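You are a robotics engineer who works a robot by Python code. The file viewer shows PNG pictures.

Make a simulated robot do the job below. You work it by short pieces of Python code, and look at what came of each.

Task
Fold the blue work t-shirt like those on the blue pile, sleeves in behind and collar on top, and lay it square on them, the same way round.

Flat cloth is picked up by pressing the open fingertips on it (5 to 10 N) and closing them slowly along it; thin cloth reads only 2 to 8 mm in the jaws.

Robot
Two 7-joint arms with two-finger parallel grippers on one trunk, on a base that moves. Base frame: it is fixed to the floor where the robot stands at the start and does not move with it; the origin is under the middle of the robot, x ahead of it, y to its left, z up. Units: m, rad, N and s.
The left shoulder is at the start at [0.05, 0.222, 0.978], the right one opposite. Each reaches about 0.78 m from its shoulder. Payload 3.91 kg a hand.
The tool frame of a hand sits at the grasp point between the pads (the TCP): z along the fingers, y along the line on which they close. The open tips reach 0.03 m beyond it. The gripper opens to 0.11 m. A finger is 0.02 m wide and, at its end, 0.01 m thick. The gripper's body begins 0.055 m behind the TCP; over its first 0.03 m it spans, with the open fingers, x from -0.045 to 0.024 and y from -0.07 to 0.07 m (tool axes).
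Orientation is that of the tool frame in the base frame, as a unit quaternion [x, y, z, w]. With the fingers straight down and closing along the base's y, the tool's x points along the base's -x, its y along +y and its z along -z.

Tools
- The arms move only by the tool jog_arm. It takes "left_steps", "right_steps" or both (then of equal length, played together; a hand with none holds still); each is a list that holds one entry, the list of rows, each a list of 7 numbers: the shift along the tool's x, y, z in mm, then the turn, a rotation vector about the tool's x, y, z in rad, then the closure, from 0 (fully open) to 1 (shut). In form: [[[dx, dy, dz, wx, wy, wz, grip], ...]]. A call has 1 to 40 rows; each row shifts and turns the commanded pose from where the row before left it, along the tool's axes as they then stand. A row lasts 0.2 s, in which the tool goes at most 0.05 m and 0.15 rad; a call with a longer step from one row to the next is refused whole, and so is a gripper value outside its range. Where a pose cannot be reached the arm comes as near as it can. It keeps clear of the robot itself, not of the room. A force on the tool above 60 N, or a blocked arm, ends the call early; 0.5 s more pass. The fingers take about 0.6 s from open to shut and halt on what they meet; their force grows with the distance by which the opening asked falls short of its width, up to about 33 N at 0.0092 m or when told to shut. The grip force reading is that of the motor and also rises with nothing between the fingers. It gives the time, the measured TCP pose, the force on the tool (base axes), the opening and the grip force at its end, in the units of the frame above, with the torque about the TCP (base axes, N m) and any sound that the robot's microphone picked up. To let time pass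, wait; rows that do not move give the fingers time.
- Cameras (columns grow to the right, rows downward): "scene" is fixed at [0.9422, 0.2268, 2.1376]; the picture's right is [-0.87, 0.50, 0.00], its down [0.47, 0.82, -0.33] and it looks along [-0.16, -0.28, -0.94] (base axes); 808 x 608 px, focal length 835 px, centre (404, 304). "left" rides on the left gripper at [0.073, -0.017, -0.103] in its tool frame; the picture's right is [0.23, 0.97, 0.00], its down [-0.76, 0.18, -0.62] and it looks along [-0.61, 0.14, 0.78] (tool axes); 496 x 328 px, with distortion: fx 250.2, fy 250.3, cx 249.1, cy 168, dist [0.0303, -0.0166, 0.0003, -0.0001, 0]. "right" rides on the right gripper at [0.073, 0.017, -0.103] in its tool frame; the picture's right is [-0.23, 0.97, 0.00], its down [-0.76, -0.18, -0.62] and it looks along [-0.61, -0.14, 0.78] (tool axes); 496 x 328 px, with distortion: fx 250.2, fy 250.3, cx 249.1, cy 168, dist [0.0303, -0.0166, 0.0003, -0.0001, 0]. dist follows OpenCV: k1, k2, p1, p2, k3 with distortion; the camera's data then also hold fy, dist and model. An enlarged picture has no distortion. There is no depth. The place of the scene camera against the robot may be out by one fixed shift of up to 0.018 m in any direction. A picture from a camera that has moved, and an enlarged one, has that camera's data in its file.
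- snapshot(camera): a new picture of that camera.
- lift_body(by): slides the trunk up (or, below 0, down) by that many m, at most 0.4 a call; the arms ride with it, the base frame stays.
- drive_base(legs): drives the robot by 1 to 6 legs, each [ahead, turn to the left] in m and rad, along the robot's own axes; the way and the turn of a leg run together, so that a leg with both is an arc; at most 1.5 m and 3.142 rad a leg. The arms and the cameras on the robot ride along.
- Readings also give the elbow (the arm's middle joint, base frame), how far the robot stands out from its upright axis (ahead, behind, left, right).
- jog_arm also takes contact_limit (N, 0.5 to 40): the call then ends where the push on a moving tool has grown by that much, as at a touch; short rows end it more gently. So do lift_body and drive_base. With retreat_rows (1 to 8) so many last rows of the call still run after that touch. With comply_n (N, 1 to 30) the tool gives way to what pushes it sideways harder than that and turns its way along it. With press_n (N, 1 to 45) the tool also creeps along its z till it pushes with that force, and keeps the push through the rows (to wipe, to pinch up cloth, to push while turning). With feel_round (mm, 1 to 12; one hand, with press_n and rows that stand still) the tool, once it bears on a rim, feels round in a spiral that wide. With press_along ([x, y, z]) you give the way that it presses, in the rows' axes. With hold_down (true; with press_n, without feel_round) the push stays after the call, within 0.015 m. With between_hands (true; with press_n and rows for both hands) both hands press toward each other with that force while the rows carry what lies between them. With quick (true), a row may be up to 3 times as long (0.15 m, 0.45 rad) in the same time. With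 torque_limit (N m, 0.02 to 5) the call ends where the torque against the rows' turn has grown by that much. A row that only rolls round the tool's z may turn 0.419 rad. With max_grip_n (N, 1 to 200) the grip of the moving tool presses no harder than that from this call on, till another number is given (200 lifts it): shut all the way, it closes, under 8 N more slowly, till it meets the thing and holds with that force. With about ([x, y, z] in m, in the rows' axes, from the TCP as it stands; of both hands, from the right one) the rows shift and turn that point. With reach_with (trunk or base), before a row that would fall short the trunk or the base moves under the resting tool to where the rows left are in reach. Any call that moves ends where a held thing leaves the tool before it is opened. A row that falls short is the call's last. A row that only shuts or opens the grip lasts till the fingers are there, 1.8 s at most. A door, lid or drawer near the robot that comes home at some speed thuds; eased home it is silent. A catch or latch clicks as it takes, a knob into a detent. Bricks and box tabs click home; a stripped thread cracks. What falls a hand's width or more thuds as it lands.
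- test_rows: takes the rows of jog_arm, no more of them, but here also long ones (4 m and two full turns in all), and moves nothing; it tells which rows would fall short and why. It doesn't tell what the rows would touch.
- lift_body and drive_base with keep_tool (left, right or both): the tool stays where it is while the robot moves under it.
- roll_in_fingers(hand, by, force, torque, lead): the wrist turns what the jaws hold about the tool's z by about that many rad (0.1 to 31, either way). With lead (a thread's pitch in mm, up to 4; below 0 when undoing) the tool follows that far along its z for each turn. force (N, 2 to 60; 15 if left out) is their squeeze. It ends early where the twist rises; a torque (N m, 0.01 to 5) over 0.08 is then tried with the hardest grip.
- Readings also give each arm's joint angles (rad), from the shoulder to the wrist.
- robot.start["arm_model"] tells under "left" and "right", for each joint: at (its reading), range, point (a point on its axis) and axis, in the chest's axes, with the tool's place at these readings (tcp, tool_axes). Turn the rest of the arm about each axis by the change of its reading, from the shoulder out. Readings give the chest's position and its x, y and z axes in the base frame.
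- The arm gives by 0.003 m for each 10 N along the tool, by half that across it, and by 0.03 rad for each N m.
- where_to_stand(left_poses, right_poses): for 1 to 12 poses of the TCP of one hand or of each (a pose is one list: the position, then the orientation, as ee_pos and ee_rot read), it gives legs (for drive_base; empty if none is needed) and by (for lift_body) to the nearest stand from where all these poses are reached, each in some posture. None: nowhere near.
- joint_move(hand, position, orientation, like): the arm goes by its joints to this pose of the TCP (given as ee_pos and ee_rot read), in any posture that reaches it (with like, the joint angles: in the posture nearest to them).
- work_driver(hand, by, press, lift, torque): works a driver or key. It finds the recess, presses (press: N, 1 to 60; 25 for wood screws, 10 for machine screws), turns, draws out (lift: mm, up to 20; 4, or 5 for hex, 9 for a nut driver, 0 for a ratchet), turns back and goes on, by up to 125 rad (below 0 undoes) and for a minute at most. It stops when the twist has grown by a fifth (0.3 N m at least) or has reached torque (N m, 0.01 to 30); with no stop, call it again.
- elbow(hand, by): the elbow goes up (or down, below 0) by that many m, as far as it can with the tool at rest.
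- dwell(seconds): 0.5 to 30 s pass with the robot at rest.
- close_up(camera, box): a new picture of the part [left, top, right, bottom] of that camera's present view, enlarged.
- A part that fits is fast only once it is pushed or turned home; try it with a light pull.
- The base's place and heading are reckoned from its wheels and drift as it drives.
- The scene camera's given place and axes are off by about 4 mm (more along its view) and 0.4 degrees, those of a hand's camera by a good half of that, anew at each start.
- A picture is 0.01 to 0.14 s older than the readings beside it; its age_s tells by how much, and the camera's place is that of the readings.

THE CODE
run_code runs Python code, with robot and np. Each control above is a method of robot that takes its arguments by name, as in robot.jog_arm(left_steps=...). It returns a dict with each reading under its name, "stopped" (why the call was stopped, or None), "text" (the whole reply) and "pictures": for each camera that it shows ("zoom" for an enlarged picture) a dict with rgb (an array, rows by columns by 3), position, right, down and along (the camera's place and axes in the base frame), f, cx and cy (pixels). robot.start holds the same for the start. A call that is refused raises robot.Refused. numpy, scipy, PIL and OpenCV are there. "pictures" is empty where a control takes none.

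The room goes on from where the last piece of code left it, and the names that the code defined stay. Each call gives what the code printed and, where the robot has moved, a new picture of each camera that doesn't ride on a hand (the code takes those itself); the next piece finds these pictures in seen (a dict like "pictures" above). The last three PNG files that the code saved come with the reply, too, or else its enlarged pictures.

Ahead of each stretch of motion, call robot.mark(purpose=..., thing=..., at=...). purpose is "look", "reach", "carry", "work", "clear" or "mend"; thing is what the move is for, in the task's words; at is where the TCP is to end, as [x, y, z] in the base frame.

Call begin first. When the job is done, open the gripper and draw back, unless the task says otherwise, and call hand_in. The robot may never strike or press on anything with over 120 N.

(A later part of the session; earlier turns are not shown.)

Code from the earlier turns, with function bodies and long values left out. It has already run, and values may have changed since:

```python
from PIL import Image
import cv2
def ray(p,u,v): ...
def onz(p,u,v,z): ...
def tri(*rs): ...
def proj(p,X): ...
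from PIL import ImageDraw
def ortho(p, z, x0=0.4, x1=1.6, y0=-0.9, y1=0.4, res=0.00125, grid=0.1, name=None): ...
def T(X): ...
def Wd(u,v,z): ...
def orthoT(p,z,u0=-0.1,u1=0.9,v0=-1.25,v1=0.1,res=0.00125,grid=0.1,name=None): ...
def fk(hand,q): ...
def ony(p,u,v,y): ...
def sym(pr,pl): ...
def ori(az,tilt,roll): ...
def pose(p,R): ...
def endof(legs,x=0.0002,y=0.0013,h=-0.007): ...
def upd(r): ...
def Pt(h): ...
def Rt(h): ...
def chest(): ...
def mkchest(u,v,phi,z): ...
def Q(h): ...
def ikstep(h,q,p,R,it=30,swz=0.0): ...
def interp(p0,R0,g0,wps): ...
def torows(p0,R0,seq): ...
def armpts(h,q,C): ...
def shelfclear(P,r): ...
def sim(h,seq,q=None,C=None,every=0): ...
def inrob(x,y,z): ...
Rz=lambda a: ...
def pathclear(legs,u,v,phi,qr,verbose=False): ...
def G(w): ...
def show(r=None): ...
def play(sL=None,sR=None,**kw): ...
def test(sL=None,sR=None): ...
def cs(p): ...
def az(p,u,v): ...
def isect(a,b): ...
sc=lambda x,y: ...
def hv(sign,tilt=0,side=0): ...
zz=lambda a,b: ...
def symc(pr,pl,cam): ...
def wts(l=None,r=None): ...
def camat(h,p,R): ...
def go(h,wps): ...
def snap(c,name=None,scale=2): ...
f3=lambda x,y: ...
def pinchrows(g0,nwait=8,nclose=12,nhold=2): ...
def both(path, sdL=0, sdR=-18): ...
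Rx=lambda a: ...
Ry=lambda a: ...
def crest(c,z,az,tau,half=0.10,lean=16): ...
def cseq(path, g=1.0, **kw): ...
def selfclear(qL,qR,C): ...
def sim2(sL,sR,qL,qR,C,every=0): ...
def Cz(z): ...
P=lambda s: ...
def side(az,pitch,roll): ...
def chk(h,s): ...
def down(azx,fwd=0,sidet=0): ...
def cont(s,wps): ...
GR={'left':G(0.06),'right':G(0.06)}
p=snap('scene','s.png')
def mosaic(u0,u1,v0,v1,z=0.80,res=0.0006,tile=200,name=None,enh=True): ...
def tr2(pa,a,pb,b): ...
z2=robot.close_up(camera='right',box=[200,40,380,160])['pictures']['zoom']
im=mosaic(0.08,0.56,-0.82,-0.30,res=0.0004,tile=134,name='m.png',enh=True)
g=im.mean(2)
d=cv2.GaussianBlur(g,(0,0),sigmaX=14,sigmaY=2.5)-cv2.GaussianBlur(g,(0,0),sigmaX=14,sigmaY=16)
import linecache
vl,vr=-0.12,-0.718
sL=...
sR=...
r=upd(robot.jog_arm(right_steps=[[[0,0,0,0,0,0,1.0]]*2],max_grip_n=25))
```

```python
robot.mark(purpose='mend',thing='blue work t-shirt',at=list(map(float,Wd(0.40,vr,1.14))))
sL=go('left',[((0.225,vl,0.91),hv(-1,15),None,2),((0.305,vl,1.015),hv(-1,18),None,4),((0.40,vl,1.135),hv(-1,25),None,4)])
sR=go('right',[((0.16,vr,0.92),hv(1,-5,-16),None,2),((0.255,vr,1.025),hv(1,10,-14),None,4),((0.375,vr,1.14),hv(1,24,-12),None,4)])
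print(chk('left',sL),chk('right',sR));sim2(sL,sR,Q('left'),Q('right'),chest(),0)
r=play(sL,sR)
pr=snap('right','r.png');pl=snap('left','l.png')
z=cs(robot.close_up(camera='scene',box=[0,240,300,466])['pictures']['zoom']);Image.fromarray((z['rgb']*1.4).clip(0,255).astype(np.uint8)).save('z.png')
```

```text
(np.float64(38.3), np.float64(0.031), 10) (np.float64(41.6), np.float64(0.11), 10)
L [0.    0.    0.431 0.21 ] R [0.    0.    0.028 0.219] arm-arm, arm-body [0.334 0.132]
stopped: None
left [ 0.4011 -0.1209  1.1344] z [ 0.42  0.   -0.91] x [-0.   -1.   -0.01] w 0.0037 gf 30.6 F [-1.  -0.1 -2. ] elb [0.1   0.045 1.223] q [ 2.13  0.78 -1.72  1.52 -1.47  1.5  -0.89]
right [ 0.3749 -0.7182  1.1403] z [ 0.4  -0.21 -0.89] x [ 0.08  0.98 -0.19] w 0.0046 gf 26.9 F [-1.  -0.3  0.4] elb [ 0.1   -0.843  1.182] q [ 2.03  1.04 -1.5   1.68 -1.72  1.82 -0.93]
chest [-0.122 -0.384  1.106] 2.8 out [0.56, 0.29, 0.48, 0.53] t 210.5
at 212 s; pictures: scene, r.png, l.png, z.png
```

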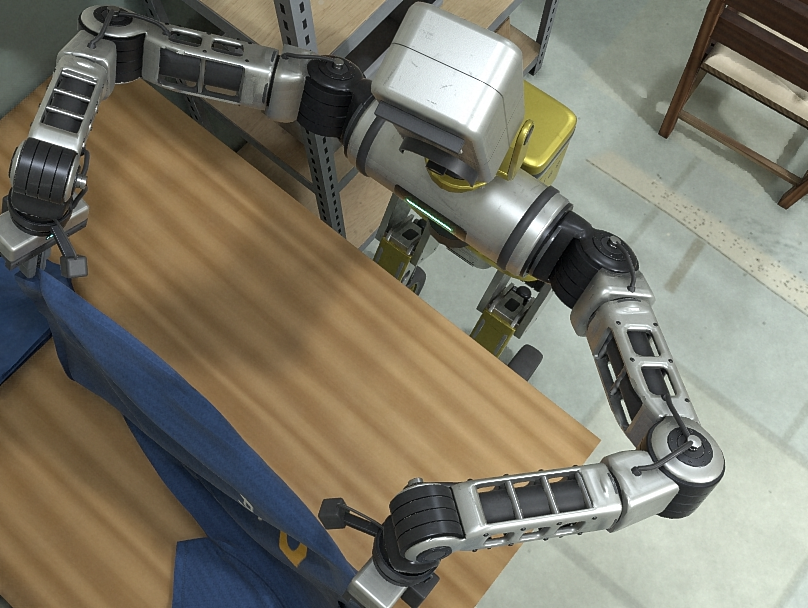

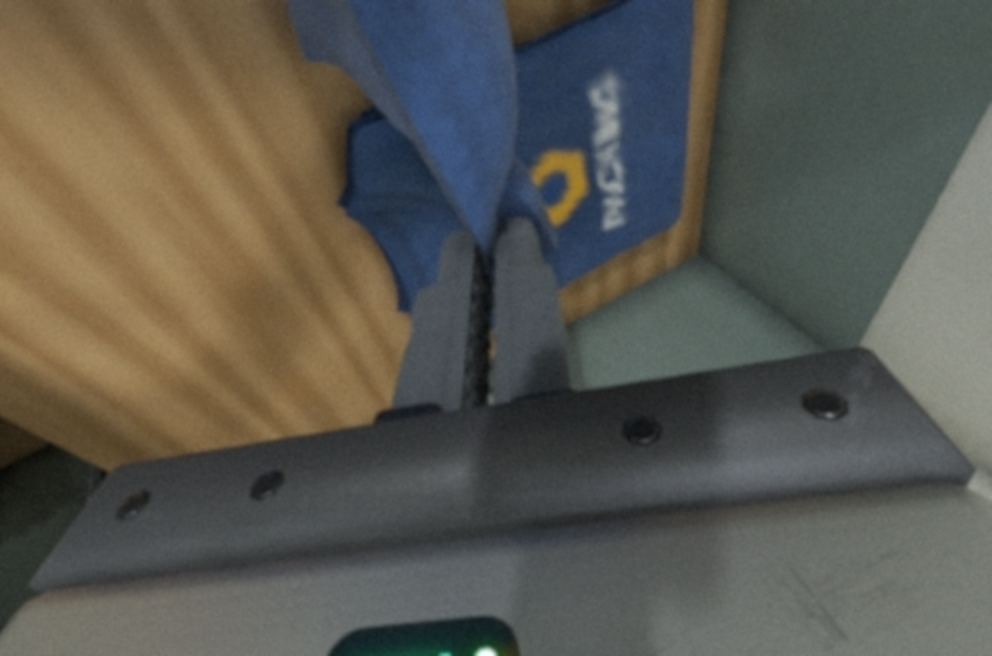

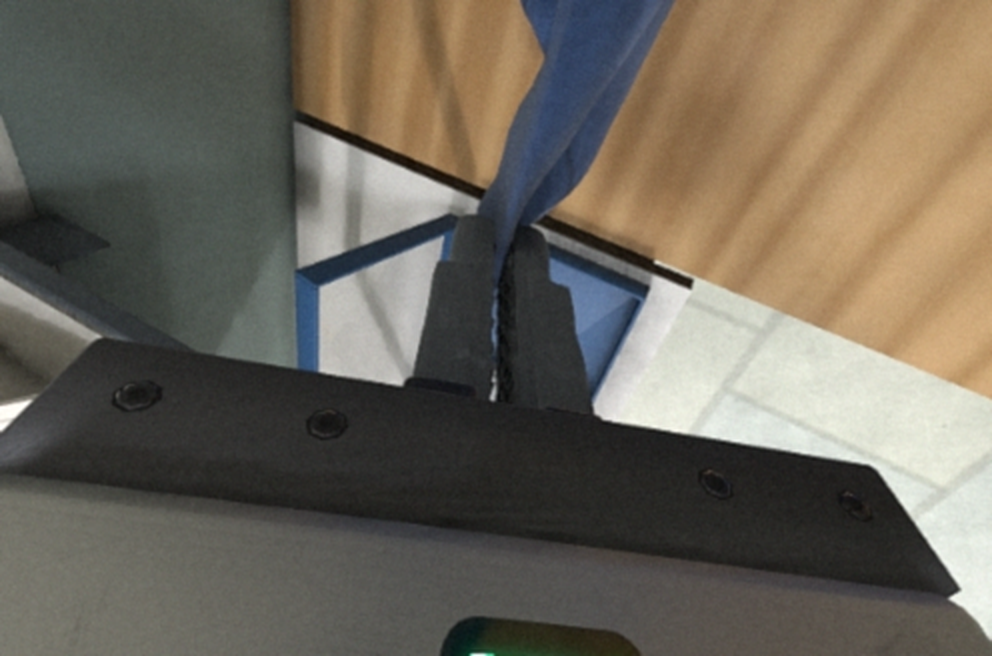

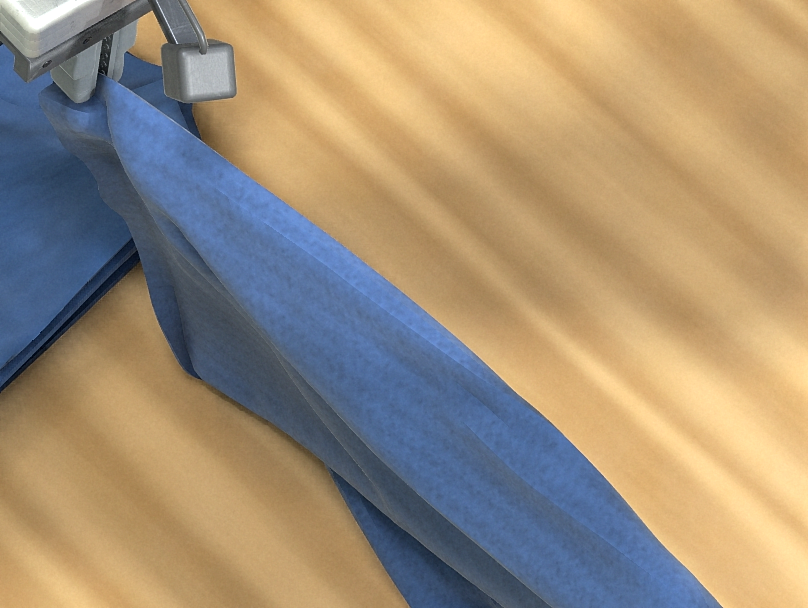

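```python
z2=robot.close_up(camera='right',box=[120,0,330,139])['pictures']['zoom'];Image.fromarray((z2['rgb']*1.7).clip(0,255).astype(np.uint8)).resize((1240,820),Image.LANCZOS).save('z2.png')
z3=cs(robot.close_up(camera='scene',box=[0,255,140,360])['pictures']['zoom']);Image.fromarray((z3['rgb']*1.8).clip(0,255).astype(np.uint8)).save('z3.png')
z4=cs(robot.close_up(camera='scene',box=[30,320,170,425])['pictures']['zoom']);Image.fromarray((z4['rgb']*1.8).clip(0,255).astype(np.uint8)).save('z4.png')
for zz in (0.80,0.83,0.86): print(T(onz(z,195,378,zz)).round(3),T(onz(z,330,470,zz)).round(3))
```

```text
[ 0.478 -0.72   0.8  ] [ 0.465 -0.616  0.8  ]
[ 0.476 -0.706  0.83 ] [ 0.463 -0.604  0.83 ]
[ 0.473 -0.692  0.86 ] [ 0.461 -0.592  0.86 ]
at 213 s; pictures: z2.png, z3.png, z4.png
```

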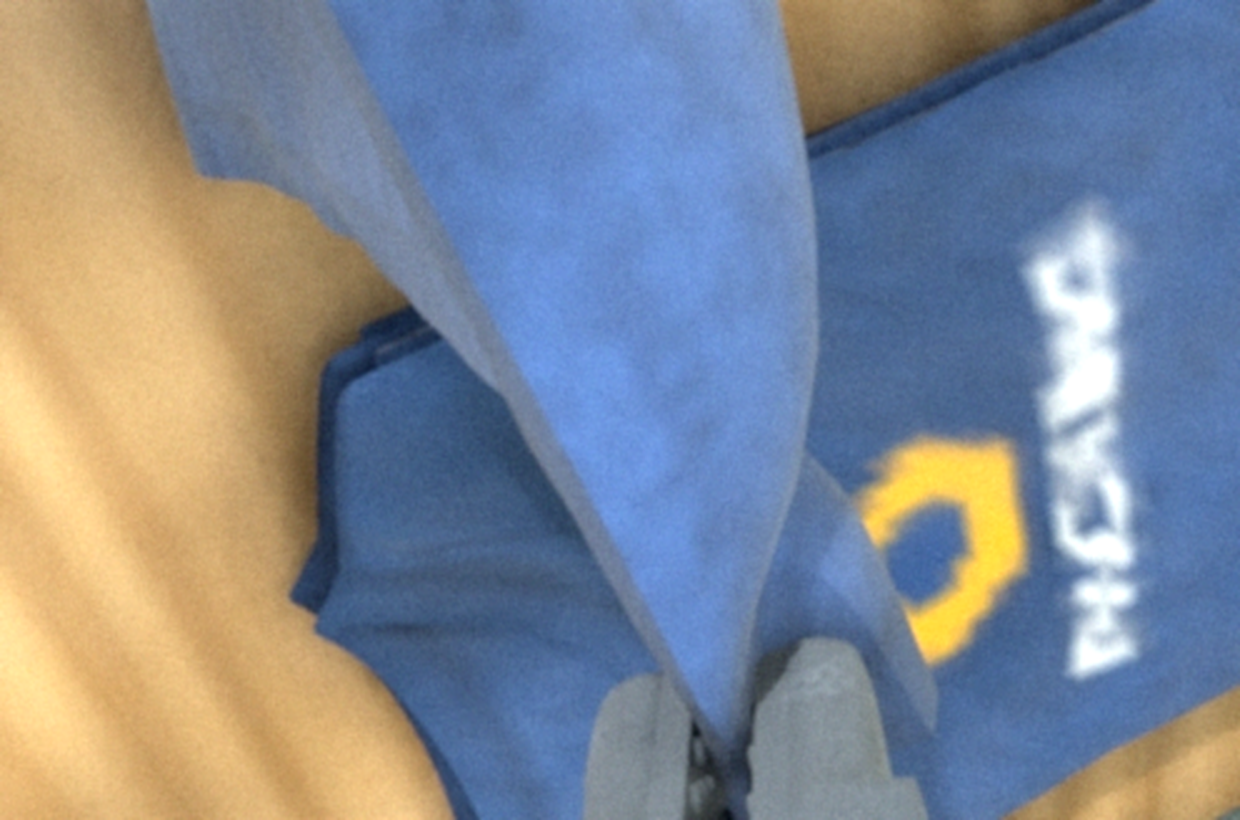

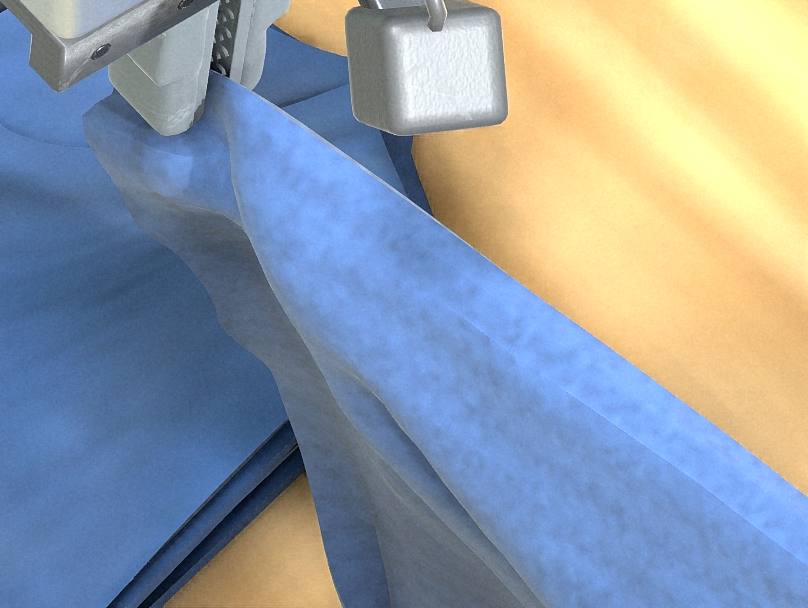

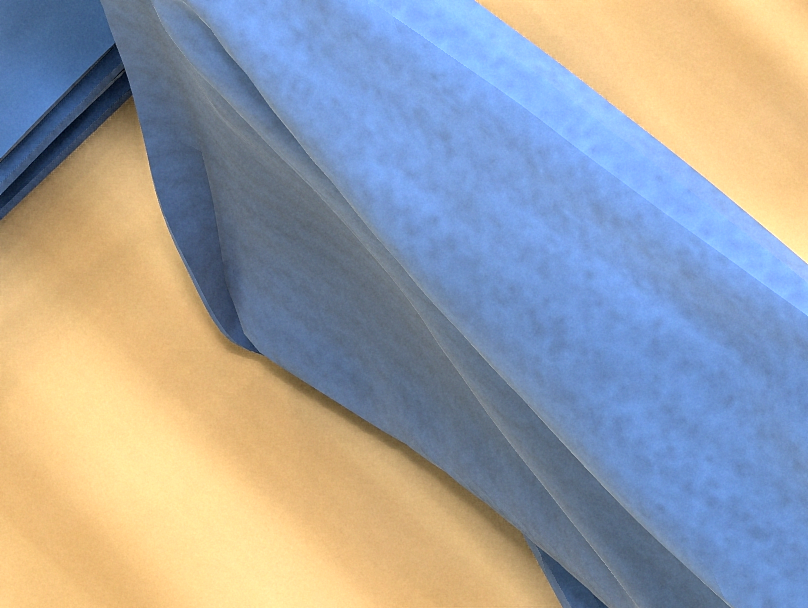

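```python
for zz in (0.80,0.85,0.9,0.95,1.0,1.03,1.06):
    X=onz(z2,200/2.5,178/2.5,zz);tip=Pt('right')+0.025*Rt('right')[:,2]
    print(zz,T(X).round(3),'dist from tip %.3f'%np.linalg.norm(T(X)-tip),'scene px',proj(snap('scene') if zz==0.80 else p,X[None]).round(0))
p=snap('scene','s.png')
```

```text
0.8 [ 0.375 -0.751  0.8  ] dist from tip 0.319 scene px [[105. 323.]]
0.85 [ 0.373 -0.737  0.85 ] dist from tip 0.269 scene px [[102. 318.]]
0.9 [ 0.371 -0.722  0.9  ] dist from tip 0.218 scene px [[ 99. 313.]]
0.95 [ 0.368 -0.707  0.95 ] dist from tip 0.170 scene px [[ 95. 307.]]
1.0 [ 0.366 -0.692  1.   ] dist from tip 0.124 scene px [[ 91. 301.]]
1.03 [ 0.364 -0.683  1.03 ] dist from tip 0.099 scene px [[ 89. 297.]]
1.06 [ 0.363 -0.674  1.06 ] dist from tip 0.079 scene px [[ 86. 293.]]
at 213 s; pictures: s.png
```

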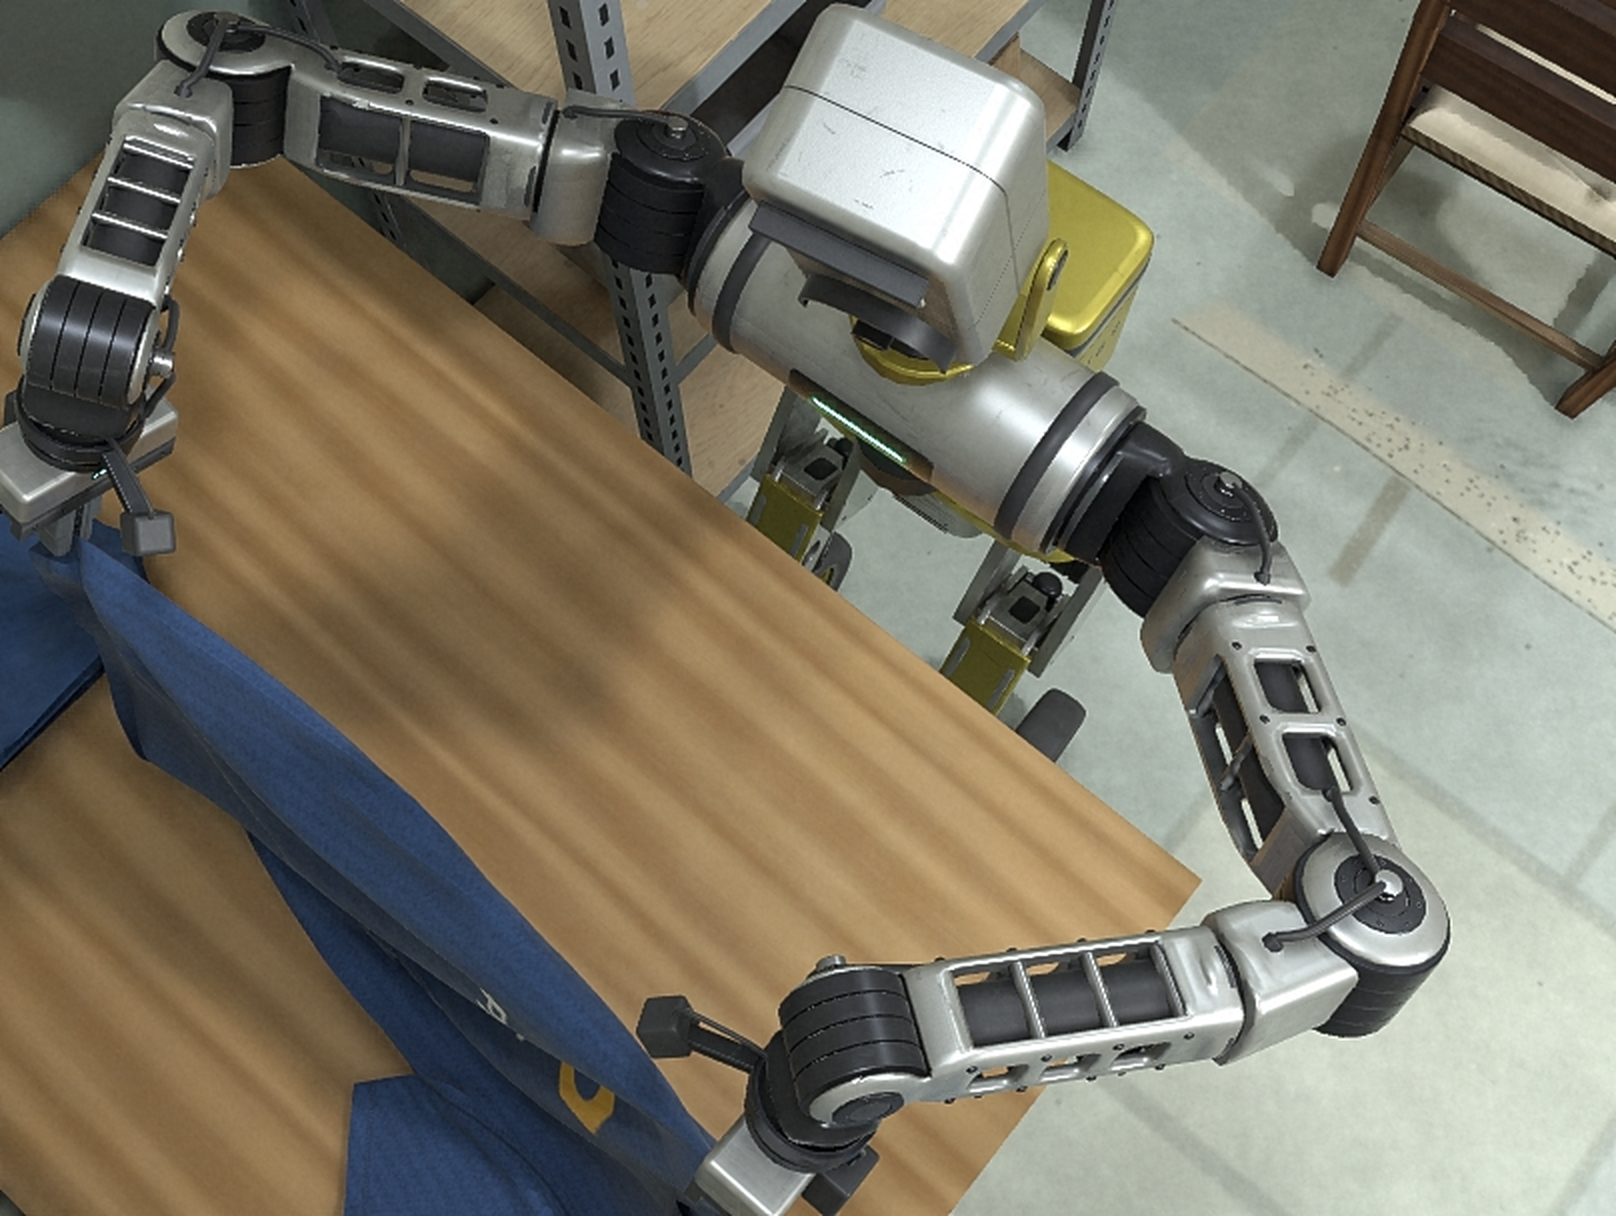

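```python
vl,vr=-0.12,-0.722
def both2(path):
    sL=go('left',[((a[0],vl,a[1]),hv(-1,a[2],0),a[5] if len(a)>5 else None,a[4]) for a in path])
    sR=go('right',[((a[0],vr,a[1]+0.001),hv(1,a[2],a[3]),a[5] if len(a)>5 else None,a[4]) for a in path])
    return sL,sR
sL,sR=both2([(0.47,1.215,38,-8,3),(0.55,1.255,54,-4,3),(0.595,1.25,63,0,3),(0.598,1.24,63,0,2)])
print(chk('left',sL),chk('right',sR));sim2(sL,sR,Q('left'),Q('right'),chest(),11);test(sL,sR)
```

```text
(np.float64(35.4), np.float64(0.093), 11) (np.float64(40.5), np.float64(0.096), 11)
   10 [ 0.598 -0.12   1.24 ] q [ 2.01  0.4  -1.66  0.76 -1.74  0.88 -1.16] elb [ 0.17 -0.05  1.22] err 0.000 0.00
   10 [ 0.598 -0.722  1.241] q [ 1.92  0.67 -1.37  0.85 -1.89  0.99 -1.32] elb [ 0.18 -0.76  1.19] err 0.000 0.00
L [0.    0.    0.431 0.241] R [0.    0.    0.063 0.241] arm-arm, arm-body [0.334 0.165]
test: every row is in reach
at 213 s; pictures: scene
```

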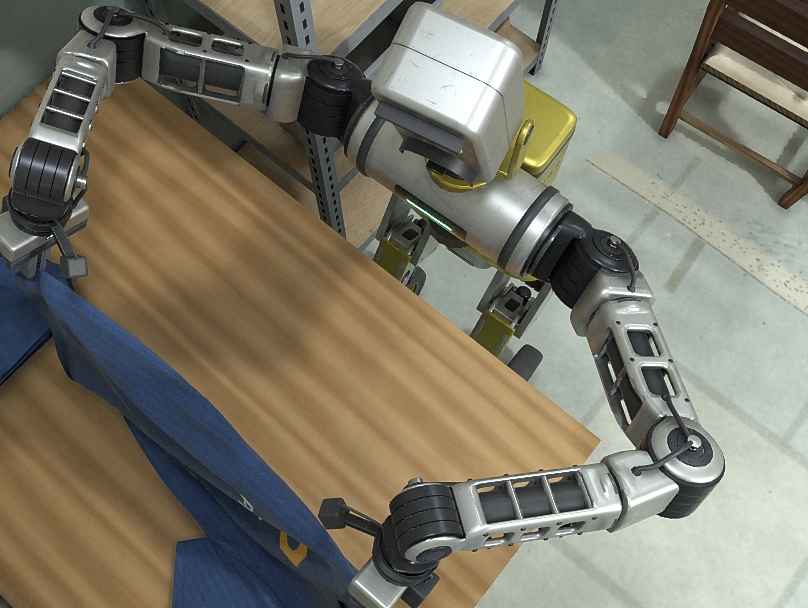

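```python
robot.mark(purpose='mend',thing='blue work t-shirt',at=list(map(float,Wd(0.598,vr,1.24))))
r=play(sL,sR)
pr=snap('right','r.png');pl=snap('left','l.png')
z=cs(robot.close_up(camera='scene',box=[0,330,370,608])['pictures']['zoom']);Image.fromarray((z['rgb']*1.4).clip(0,255).astype(np.uint8)).save('z.png')
```

```text
stopped: None
left [ 0.5988 -0.1196  1.239 ] z [ 0.89 -0.   -0.46] x [-0. -1.  0.] w 0.0037 gf 30.7 F [0.  0.  0.5] elb [ 0.169 -0.051  1.225] q [ 2.    0.39 -1.66  0.75 -1.72  0.88 -1.17]
right [ 0.5978 -0.7233  1.2408] z [ 0.89 -0.   -0.45] x [0. 1. 0.] w 0.0044 gf 26.3 F [-0.6  0.9 -0.2] elb [ 0.175 -0.763  1.194] q [ 1.92  0.68 -1.38  0.86 -1.89  0.98 -1.31]
chest [-0.122 -0.384  1.108] 2.8 out [0.76, 0.29, 0.38, 0.46] t 215.7
at 217 s; pictures: scene, r.png, l.png, z.png
```

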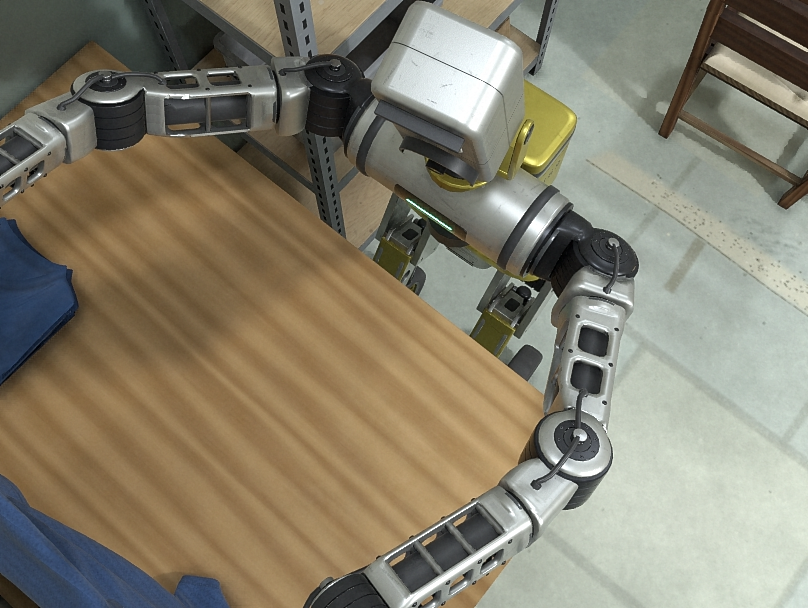

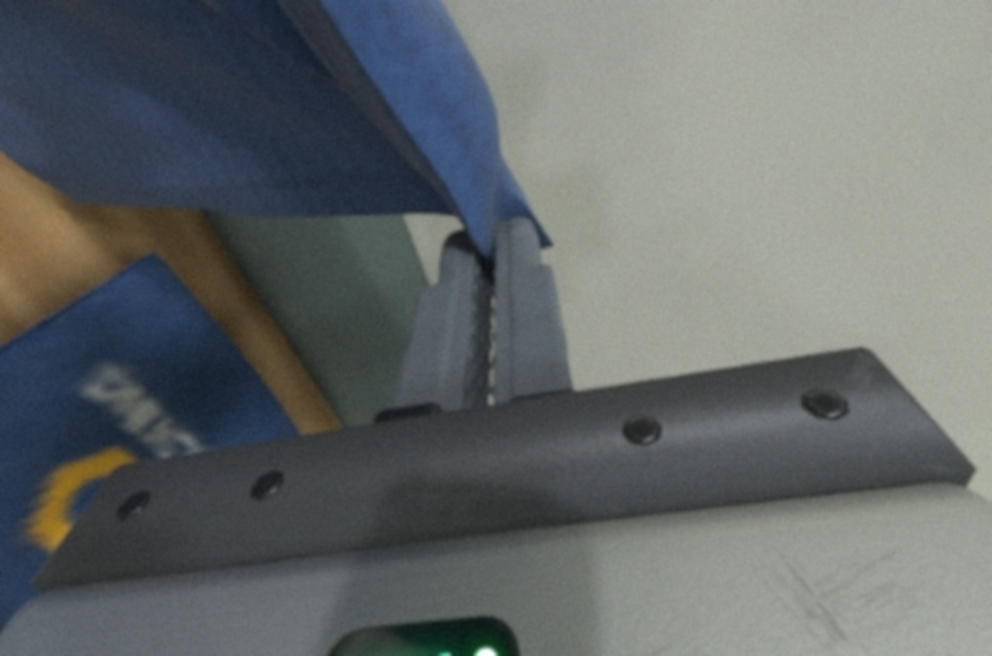

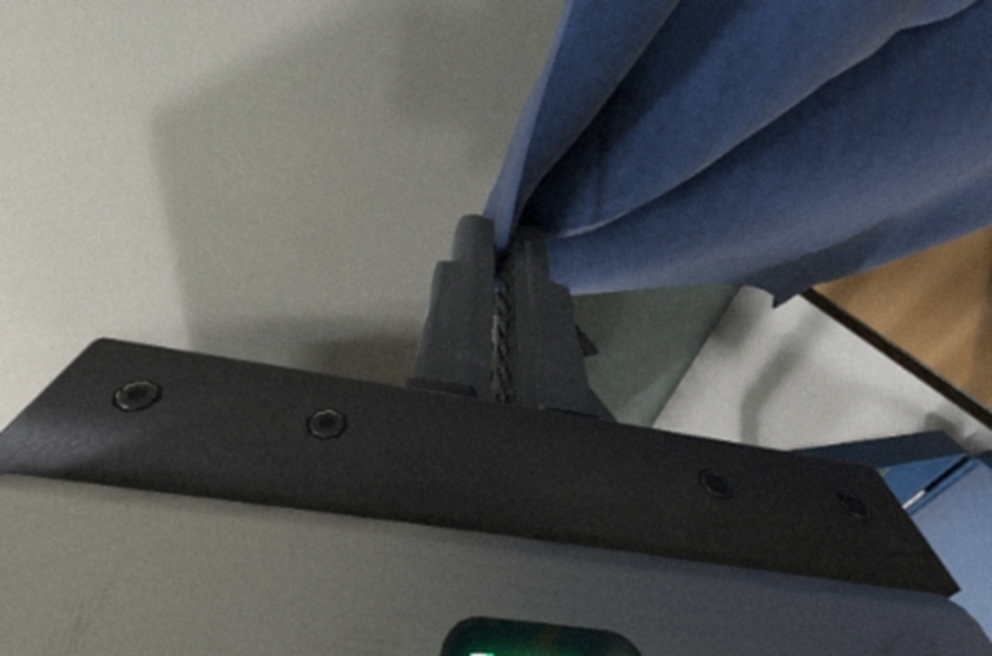

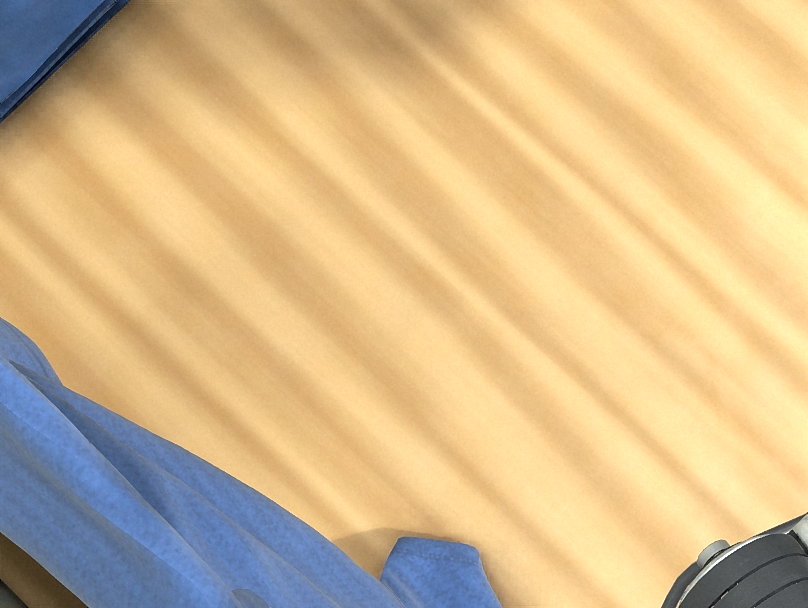

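```python
sL,sR=both2([(0.592,1.212,60,0,2),(0.545,1.18,52,-2,3),(0.48,1.115,38,-6,4),(0.425,1.055,26,-10,3),(0.385,1.02,20,-12,2),(0.25,0.878,8,-16,7),(0.212,0.848,12,-18,2),(0.188,0.84,14,-18,2)])
print(chk('left',sL),chk('right',sR));sim2(sL,sR,Q('left'),Q('right'),chest(),0)
robot.mark(purpose='work',thing='blue work t-shirt',at=list(map(float,Wd(0.188,vr,0.84))))
r=play(sL,sR)
pr=snap('right','r.png');pl=snap('left','l.png');im=mosaic(0.1,0.7,-0.85,-0.04,name='m.png')
```

```text
(np.float64(28.0), np.float64(0.07), 25) (np.float64(28.0), np.float64(0.074), 25)
L [0.    0.    0.431 0.174] R [0.    0.    0.026 0.166] arm-arm, arm-body [0.334 0.117]
stopped: None
left [ 0.1898 -0.1204  0.838 ] z [ 0.25  0.   -0.97] x [ 0. -1.  0.] w 0.0037 gf 30.4 F [4.  0.5 3.9] elb [0.015 0.122 1.113] q [ 1.72  1.24 -2.12  2.42 -2.1   1.18 -0.33]
right [ 0.1885 -0.7213  0.8417] z [ 0.23 -0.31 -0.92] x [ 0.08  0.95 -0.3 ] w 0.0044 gf 27.1 F [-0.5  1.   3.6] elb [-0.007 -0.896  1.096] q [ 1.46  1.5  -1.88  2.46 -2.27  1.49 -0.4 ]
chest [-0.122 -0.384  1.107] 2.8 out [0.37, 0.29, 0.56, 0.58] t 222.7
at 223 s; pictures: scene, r.png, l.png, m.png
```

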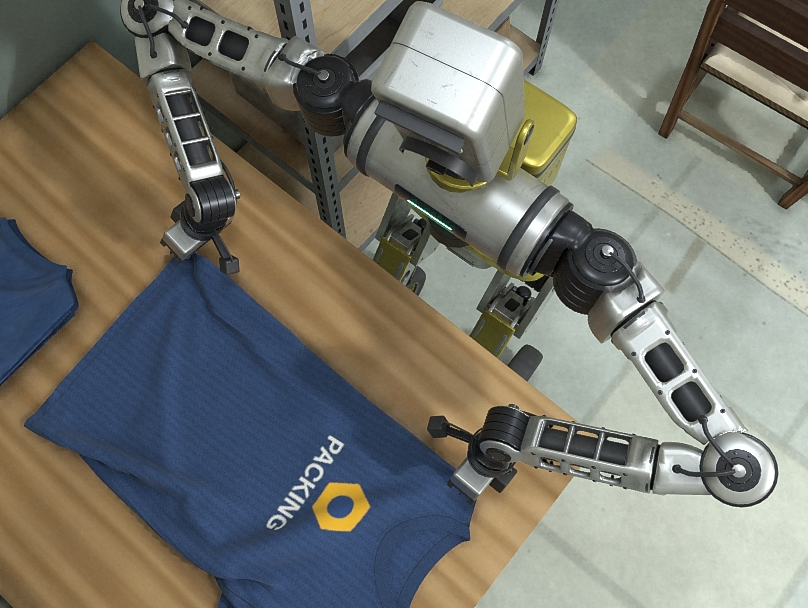

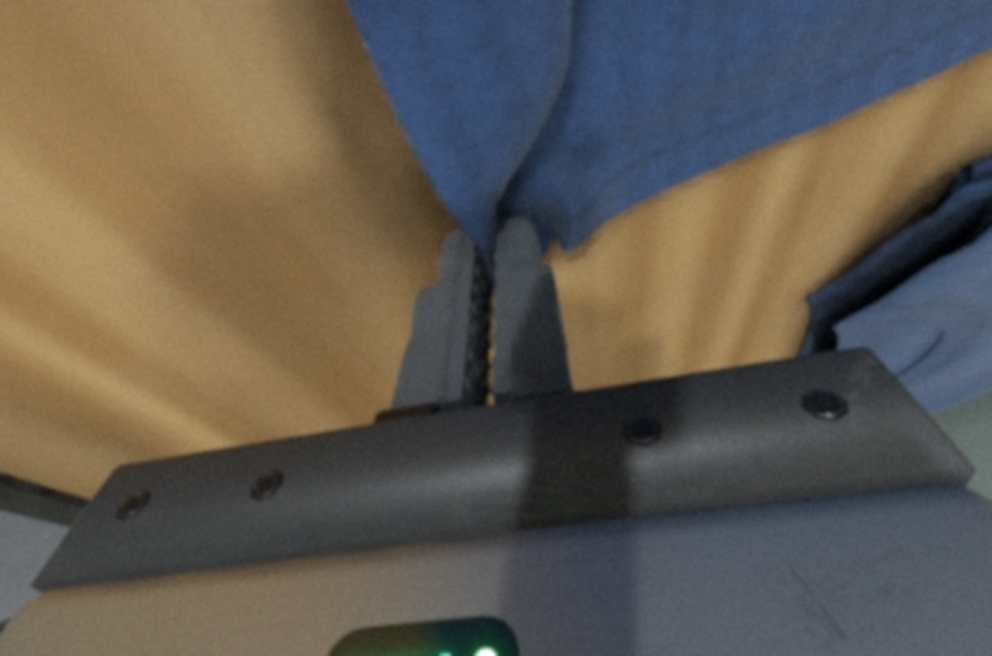

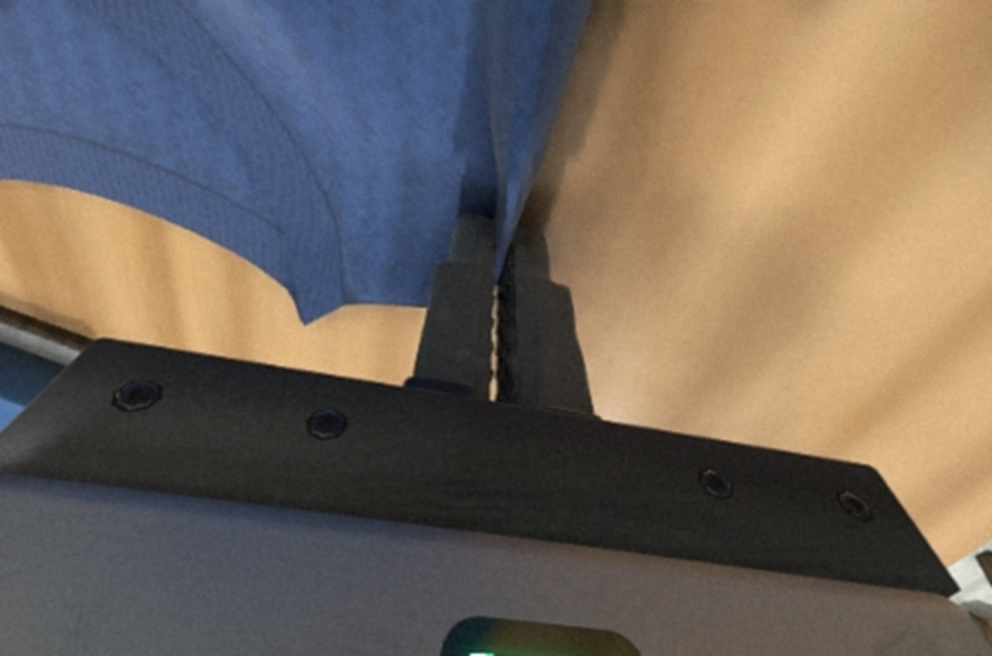

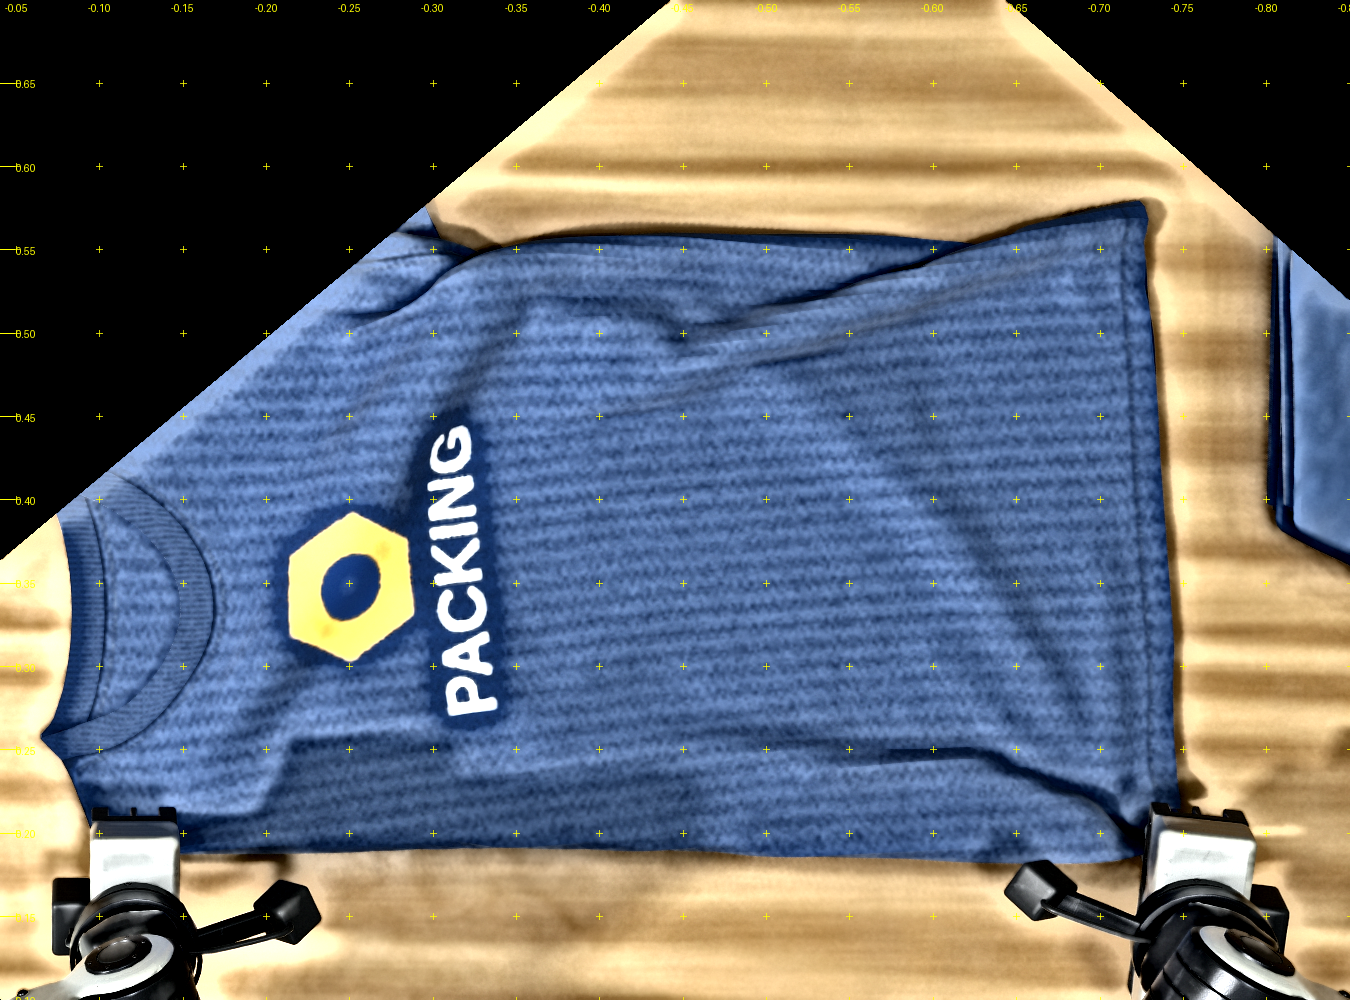

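```python
def stripes(u0,u1,v0,v1,seeds,res=0.0005,name='d.png',im=None):
    if im is None: im=mosaic(u0,u1,v0,v1,res=res,tile=134,enh=False)
    g=im.mean(2);d=cv2.GaussianBlur(g,(0,0),sigmaX=8,sigmaY=2)-cv2.GaussianBlur(g,(0,0),sigmaX=8,sigmaY=10)
    dc=d.clip(-3,3)
    gx=cv2.Sobel(dc,cv2.CV_32F,1,0);gy=cv2.Sobel(dc,cv2.CV_32F,0,1)
    Jxy=cv2.GaussianBlur(gx*gy,(0,0),25);Jyy=cv2.GaussianBlur(gy*gy,(0,0),25)
    sl=-Jxy/np.maximum(Jyy,1e-6)
    I=Image.fromarray(np.dstack([(128+d*45).clip(0,255).astype(np.uint8)]*3));dr=ImageDraw.Draw(I)
    for (u,v) in seeds:
        x=(v1-v)/res;y=(u1-u)/res;pts=[(x,y)]
        while x<g.shape[1]-6 and 0<y<g.shape[0]-1:
            y+=5*sl[int(y),int(x)];x+=5;pts.append((x,y))
        dr.line(pts,fill=(255,0,0),width=1)
        print([(round(u1-b*res,3),round(v1-a*res,2)) for a,b in pts[::20]])
    for x in np.arange(np.ceil(u0/0.05-1e-9)*0.05,u1,0.05): dr.text((2,(u1-x)/res-5),'%.2f'%x,fill=(255,255,0))
    for y in np.arange(np.ceil(v0/0.05-1e-9)*0.05,v1,0.05): dr.text(((v1-y)/res-12,2),'%.2f'%y,fill=(255,255,0))
    I.save(name);return im
im=stripes(0.15,0.62,-0.78,-0.2,[(0.357,-0.35),(0.272,-0.35),(0.445,-0.35)])
Image.fromarray((im*1.6).clip(0,255).astype(np.uint8)).save('m.png')
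```

```text
[(0.357, -0.35), (np.float32(0.361), -0.4), (np.float32(0.365), -0.45), (np.float32(0.368), -0.5), (np.float32(0.371), -0.55), (np.float32(0.373), -0.6), (np.float32(0.375), -0.65), (np.float32(0.378), -0.7), (np.float32(0.38), -0.75)]
[(0.272, -0.35), (np.float32(0.276), -0.4), (np.float32(0.28), -0.45), (np.float32(0.283), -0.5), (np.float32(0.287), -0.55), (np.float32(0.289), -0.6), (np.float32(0.29), -0.65), (np.float32(0.289), -0.7), (np.float32(0.292), -0.75)]
[(0.445, -0.35), (np.float32(0.448), -0.4), (np.float32(0.451), -0.45), (np.float32(0.455), -0.5), (np.float32(0.458), -0.55), (np.float32(0.463), -0.6), (np.float32(0.466), -0.65), (np.float32(0.468), -0.7), (np.float32(0.471), -0.75)]
at 223 s; pictures: d.png, m.png
```

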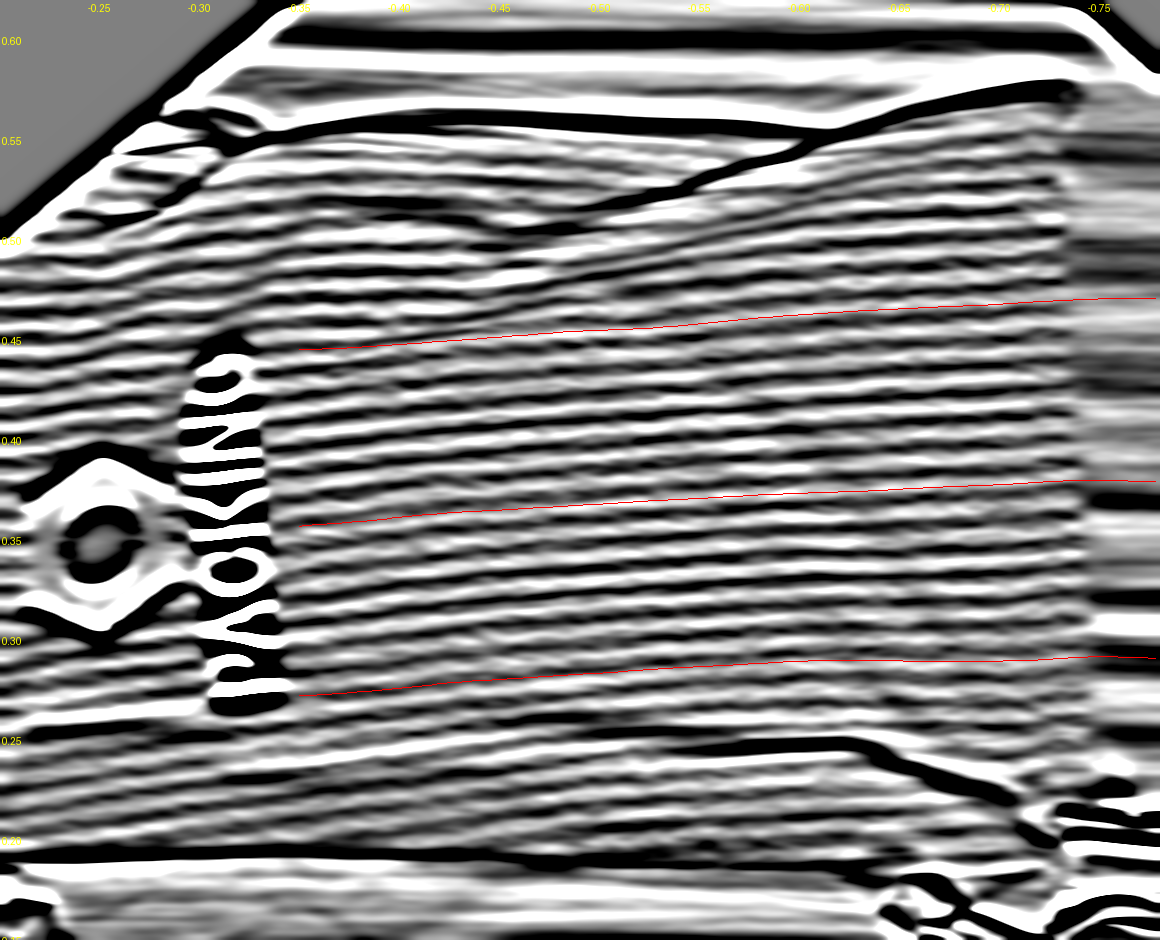

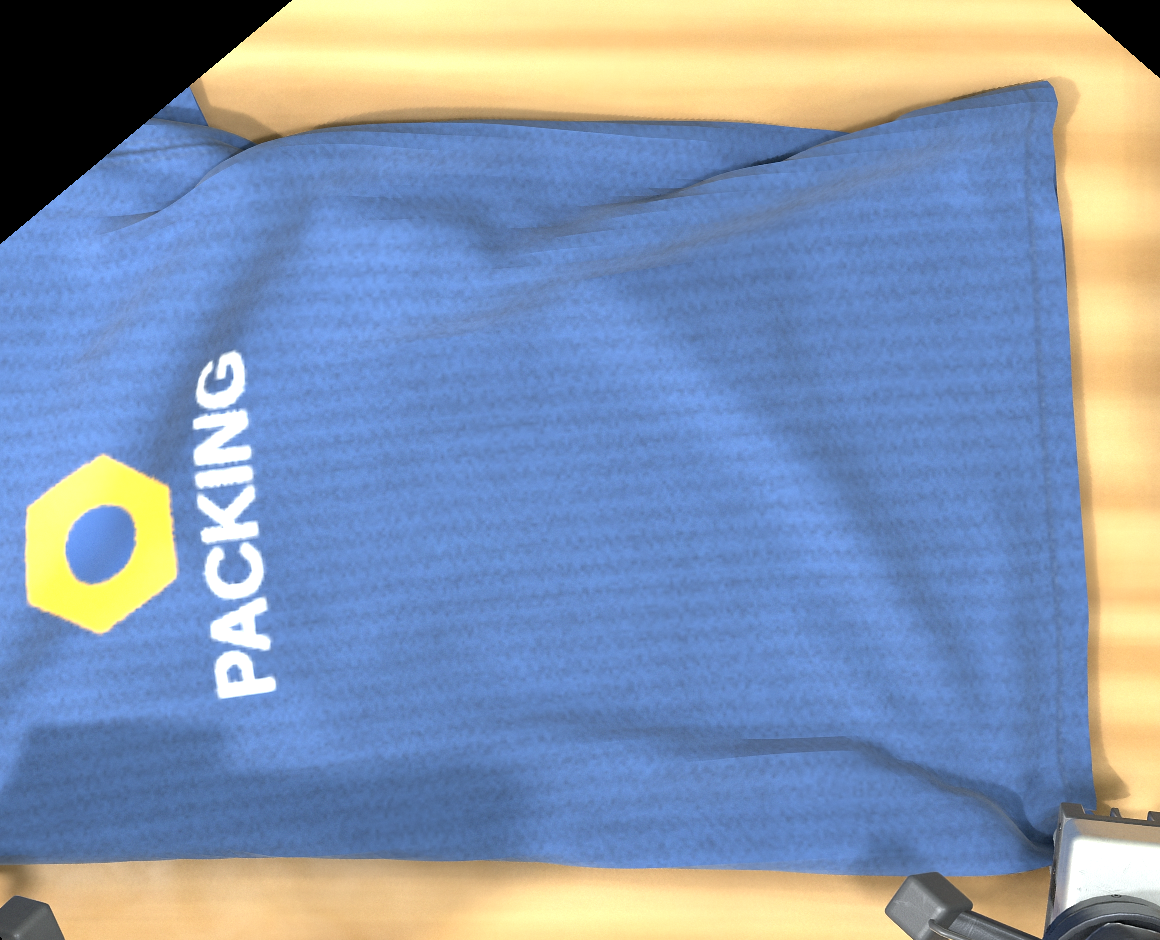

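```python
robot.mark(purpose='mend',thing='blue work t-shirt',at=list(map(float,Wd(0.232,-0.705,0.89))))
sR=go('right',[((0.186,-0.7213,0.843),None,G(0.036),2),((0.19,-0.72,0.875),hv(1,8,-16),G(0.04),2),((0.23,-0.705,0.895),hv(1,0,-12),G(0.04),3)])
print(chk('right',sR),sim('right',sR)[1])
r=play(None,sR);GR['right']=G(0.04)
pr=snap('right','r.png')
im=stripes(0.13,0.62,-0.80,-0.25,[(0.357,-0.35),(0.272,-0.35)])
Image.fromarray((im*1.6).clip(0,255).astype(np.uint8)).save('m.png')
```

```text
(np.float64(16.1), np.float64(0.055), 7) [0.    0.    0.025 0.168]
stopped: None
left [ 0.19   -0.1207  0.8379] z [ 0.25  0.   -0.97] x [ 0. -1.  0.] w 0.0037 gf 30.2 F [3.2 0.4 3.8] elb [0.015 0.122 1.113] q [ 1.72  1.24 -2.12  2.42 -2.1   1.18 -0.33]
right [ 0.2297 -0.7043  0.8945] z [ 0.   -0.21 -0.98] x [ 0.    0.98 -0.21] w 0.0398 gf 0.1 F [ 0.9  0.8 -0.1] elb [ 0.042 -0.883  1.106] q [ 1.6   1.33 -1.7   2.22 -1.76  1.65 -0.63]
chest [-0.122 -0.384  1.107] 2.8 out [0.39, 0.29, 0.56, 0.57] t 224.8
[(0.357, -0.35), (np.float32(0.361), -0.4), (np.float32(0.365), -0.45), (np.float32(0.368), -0.5), (np.float32(0.372), -0.55), (np.float32(0.374), -0.6), (np.float32(0.376), -0.65), (np.float32(0.378), -0.7), (np.float32(0.381), -0.75)]
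[(0.272, -0.35), (np.float32(0.276), -0.4), (np.float32(0.28), -0.45), (np.float32(0.284), -0.5), (np.float32(0.287), -0.55), (np.float32(0.29), -0.6), (np.float32(0.291), -0.65), (np.float32(0.292), -0.7), (np.float32(0.293), -0.75)]
at 226 s; pictures: scene, r.png, d.png, m.png
```

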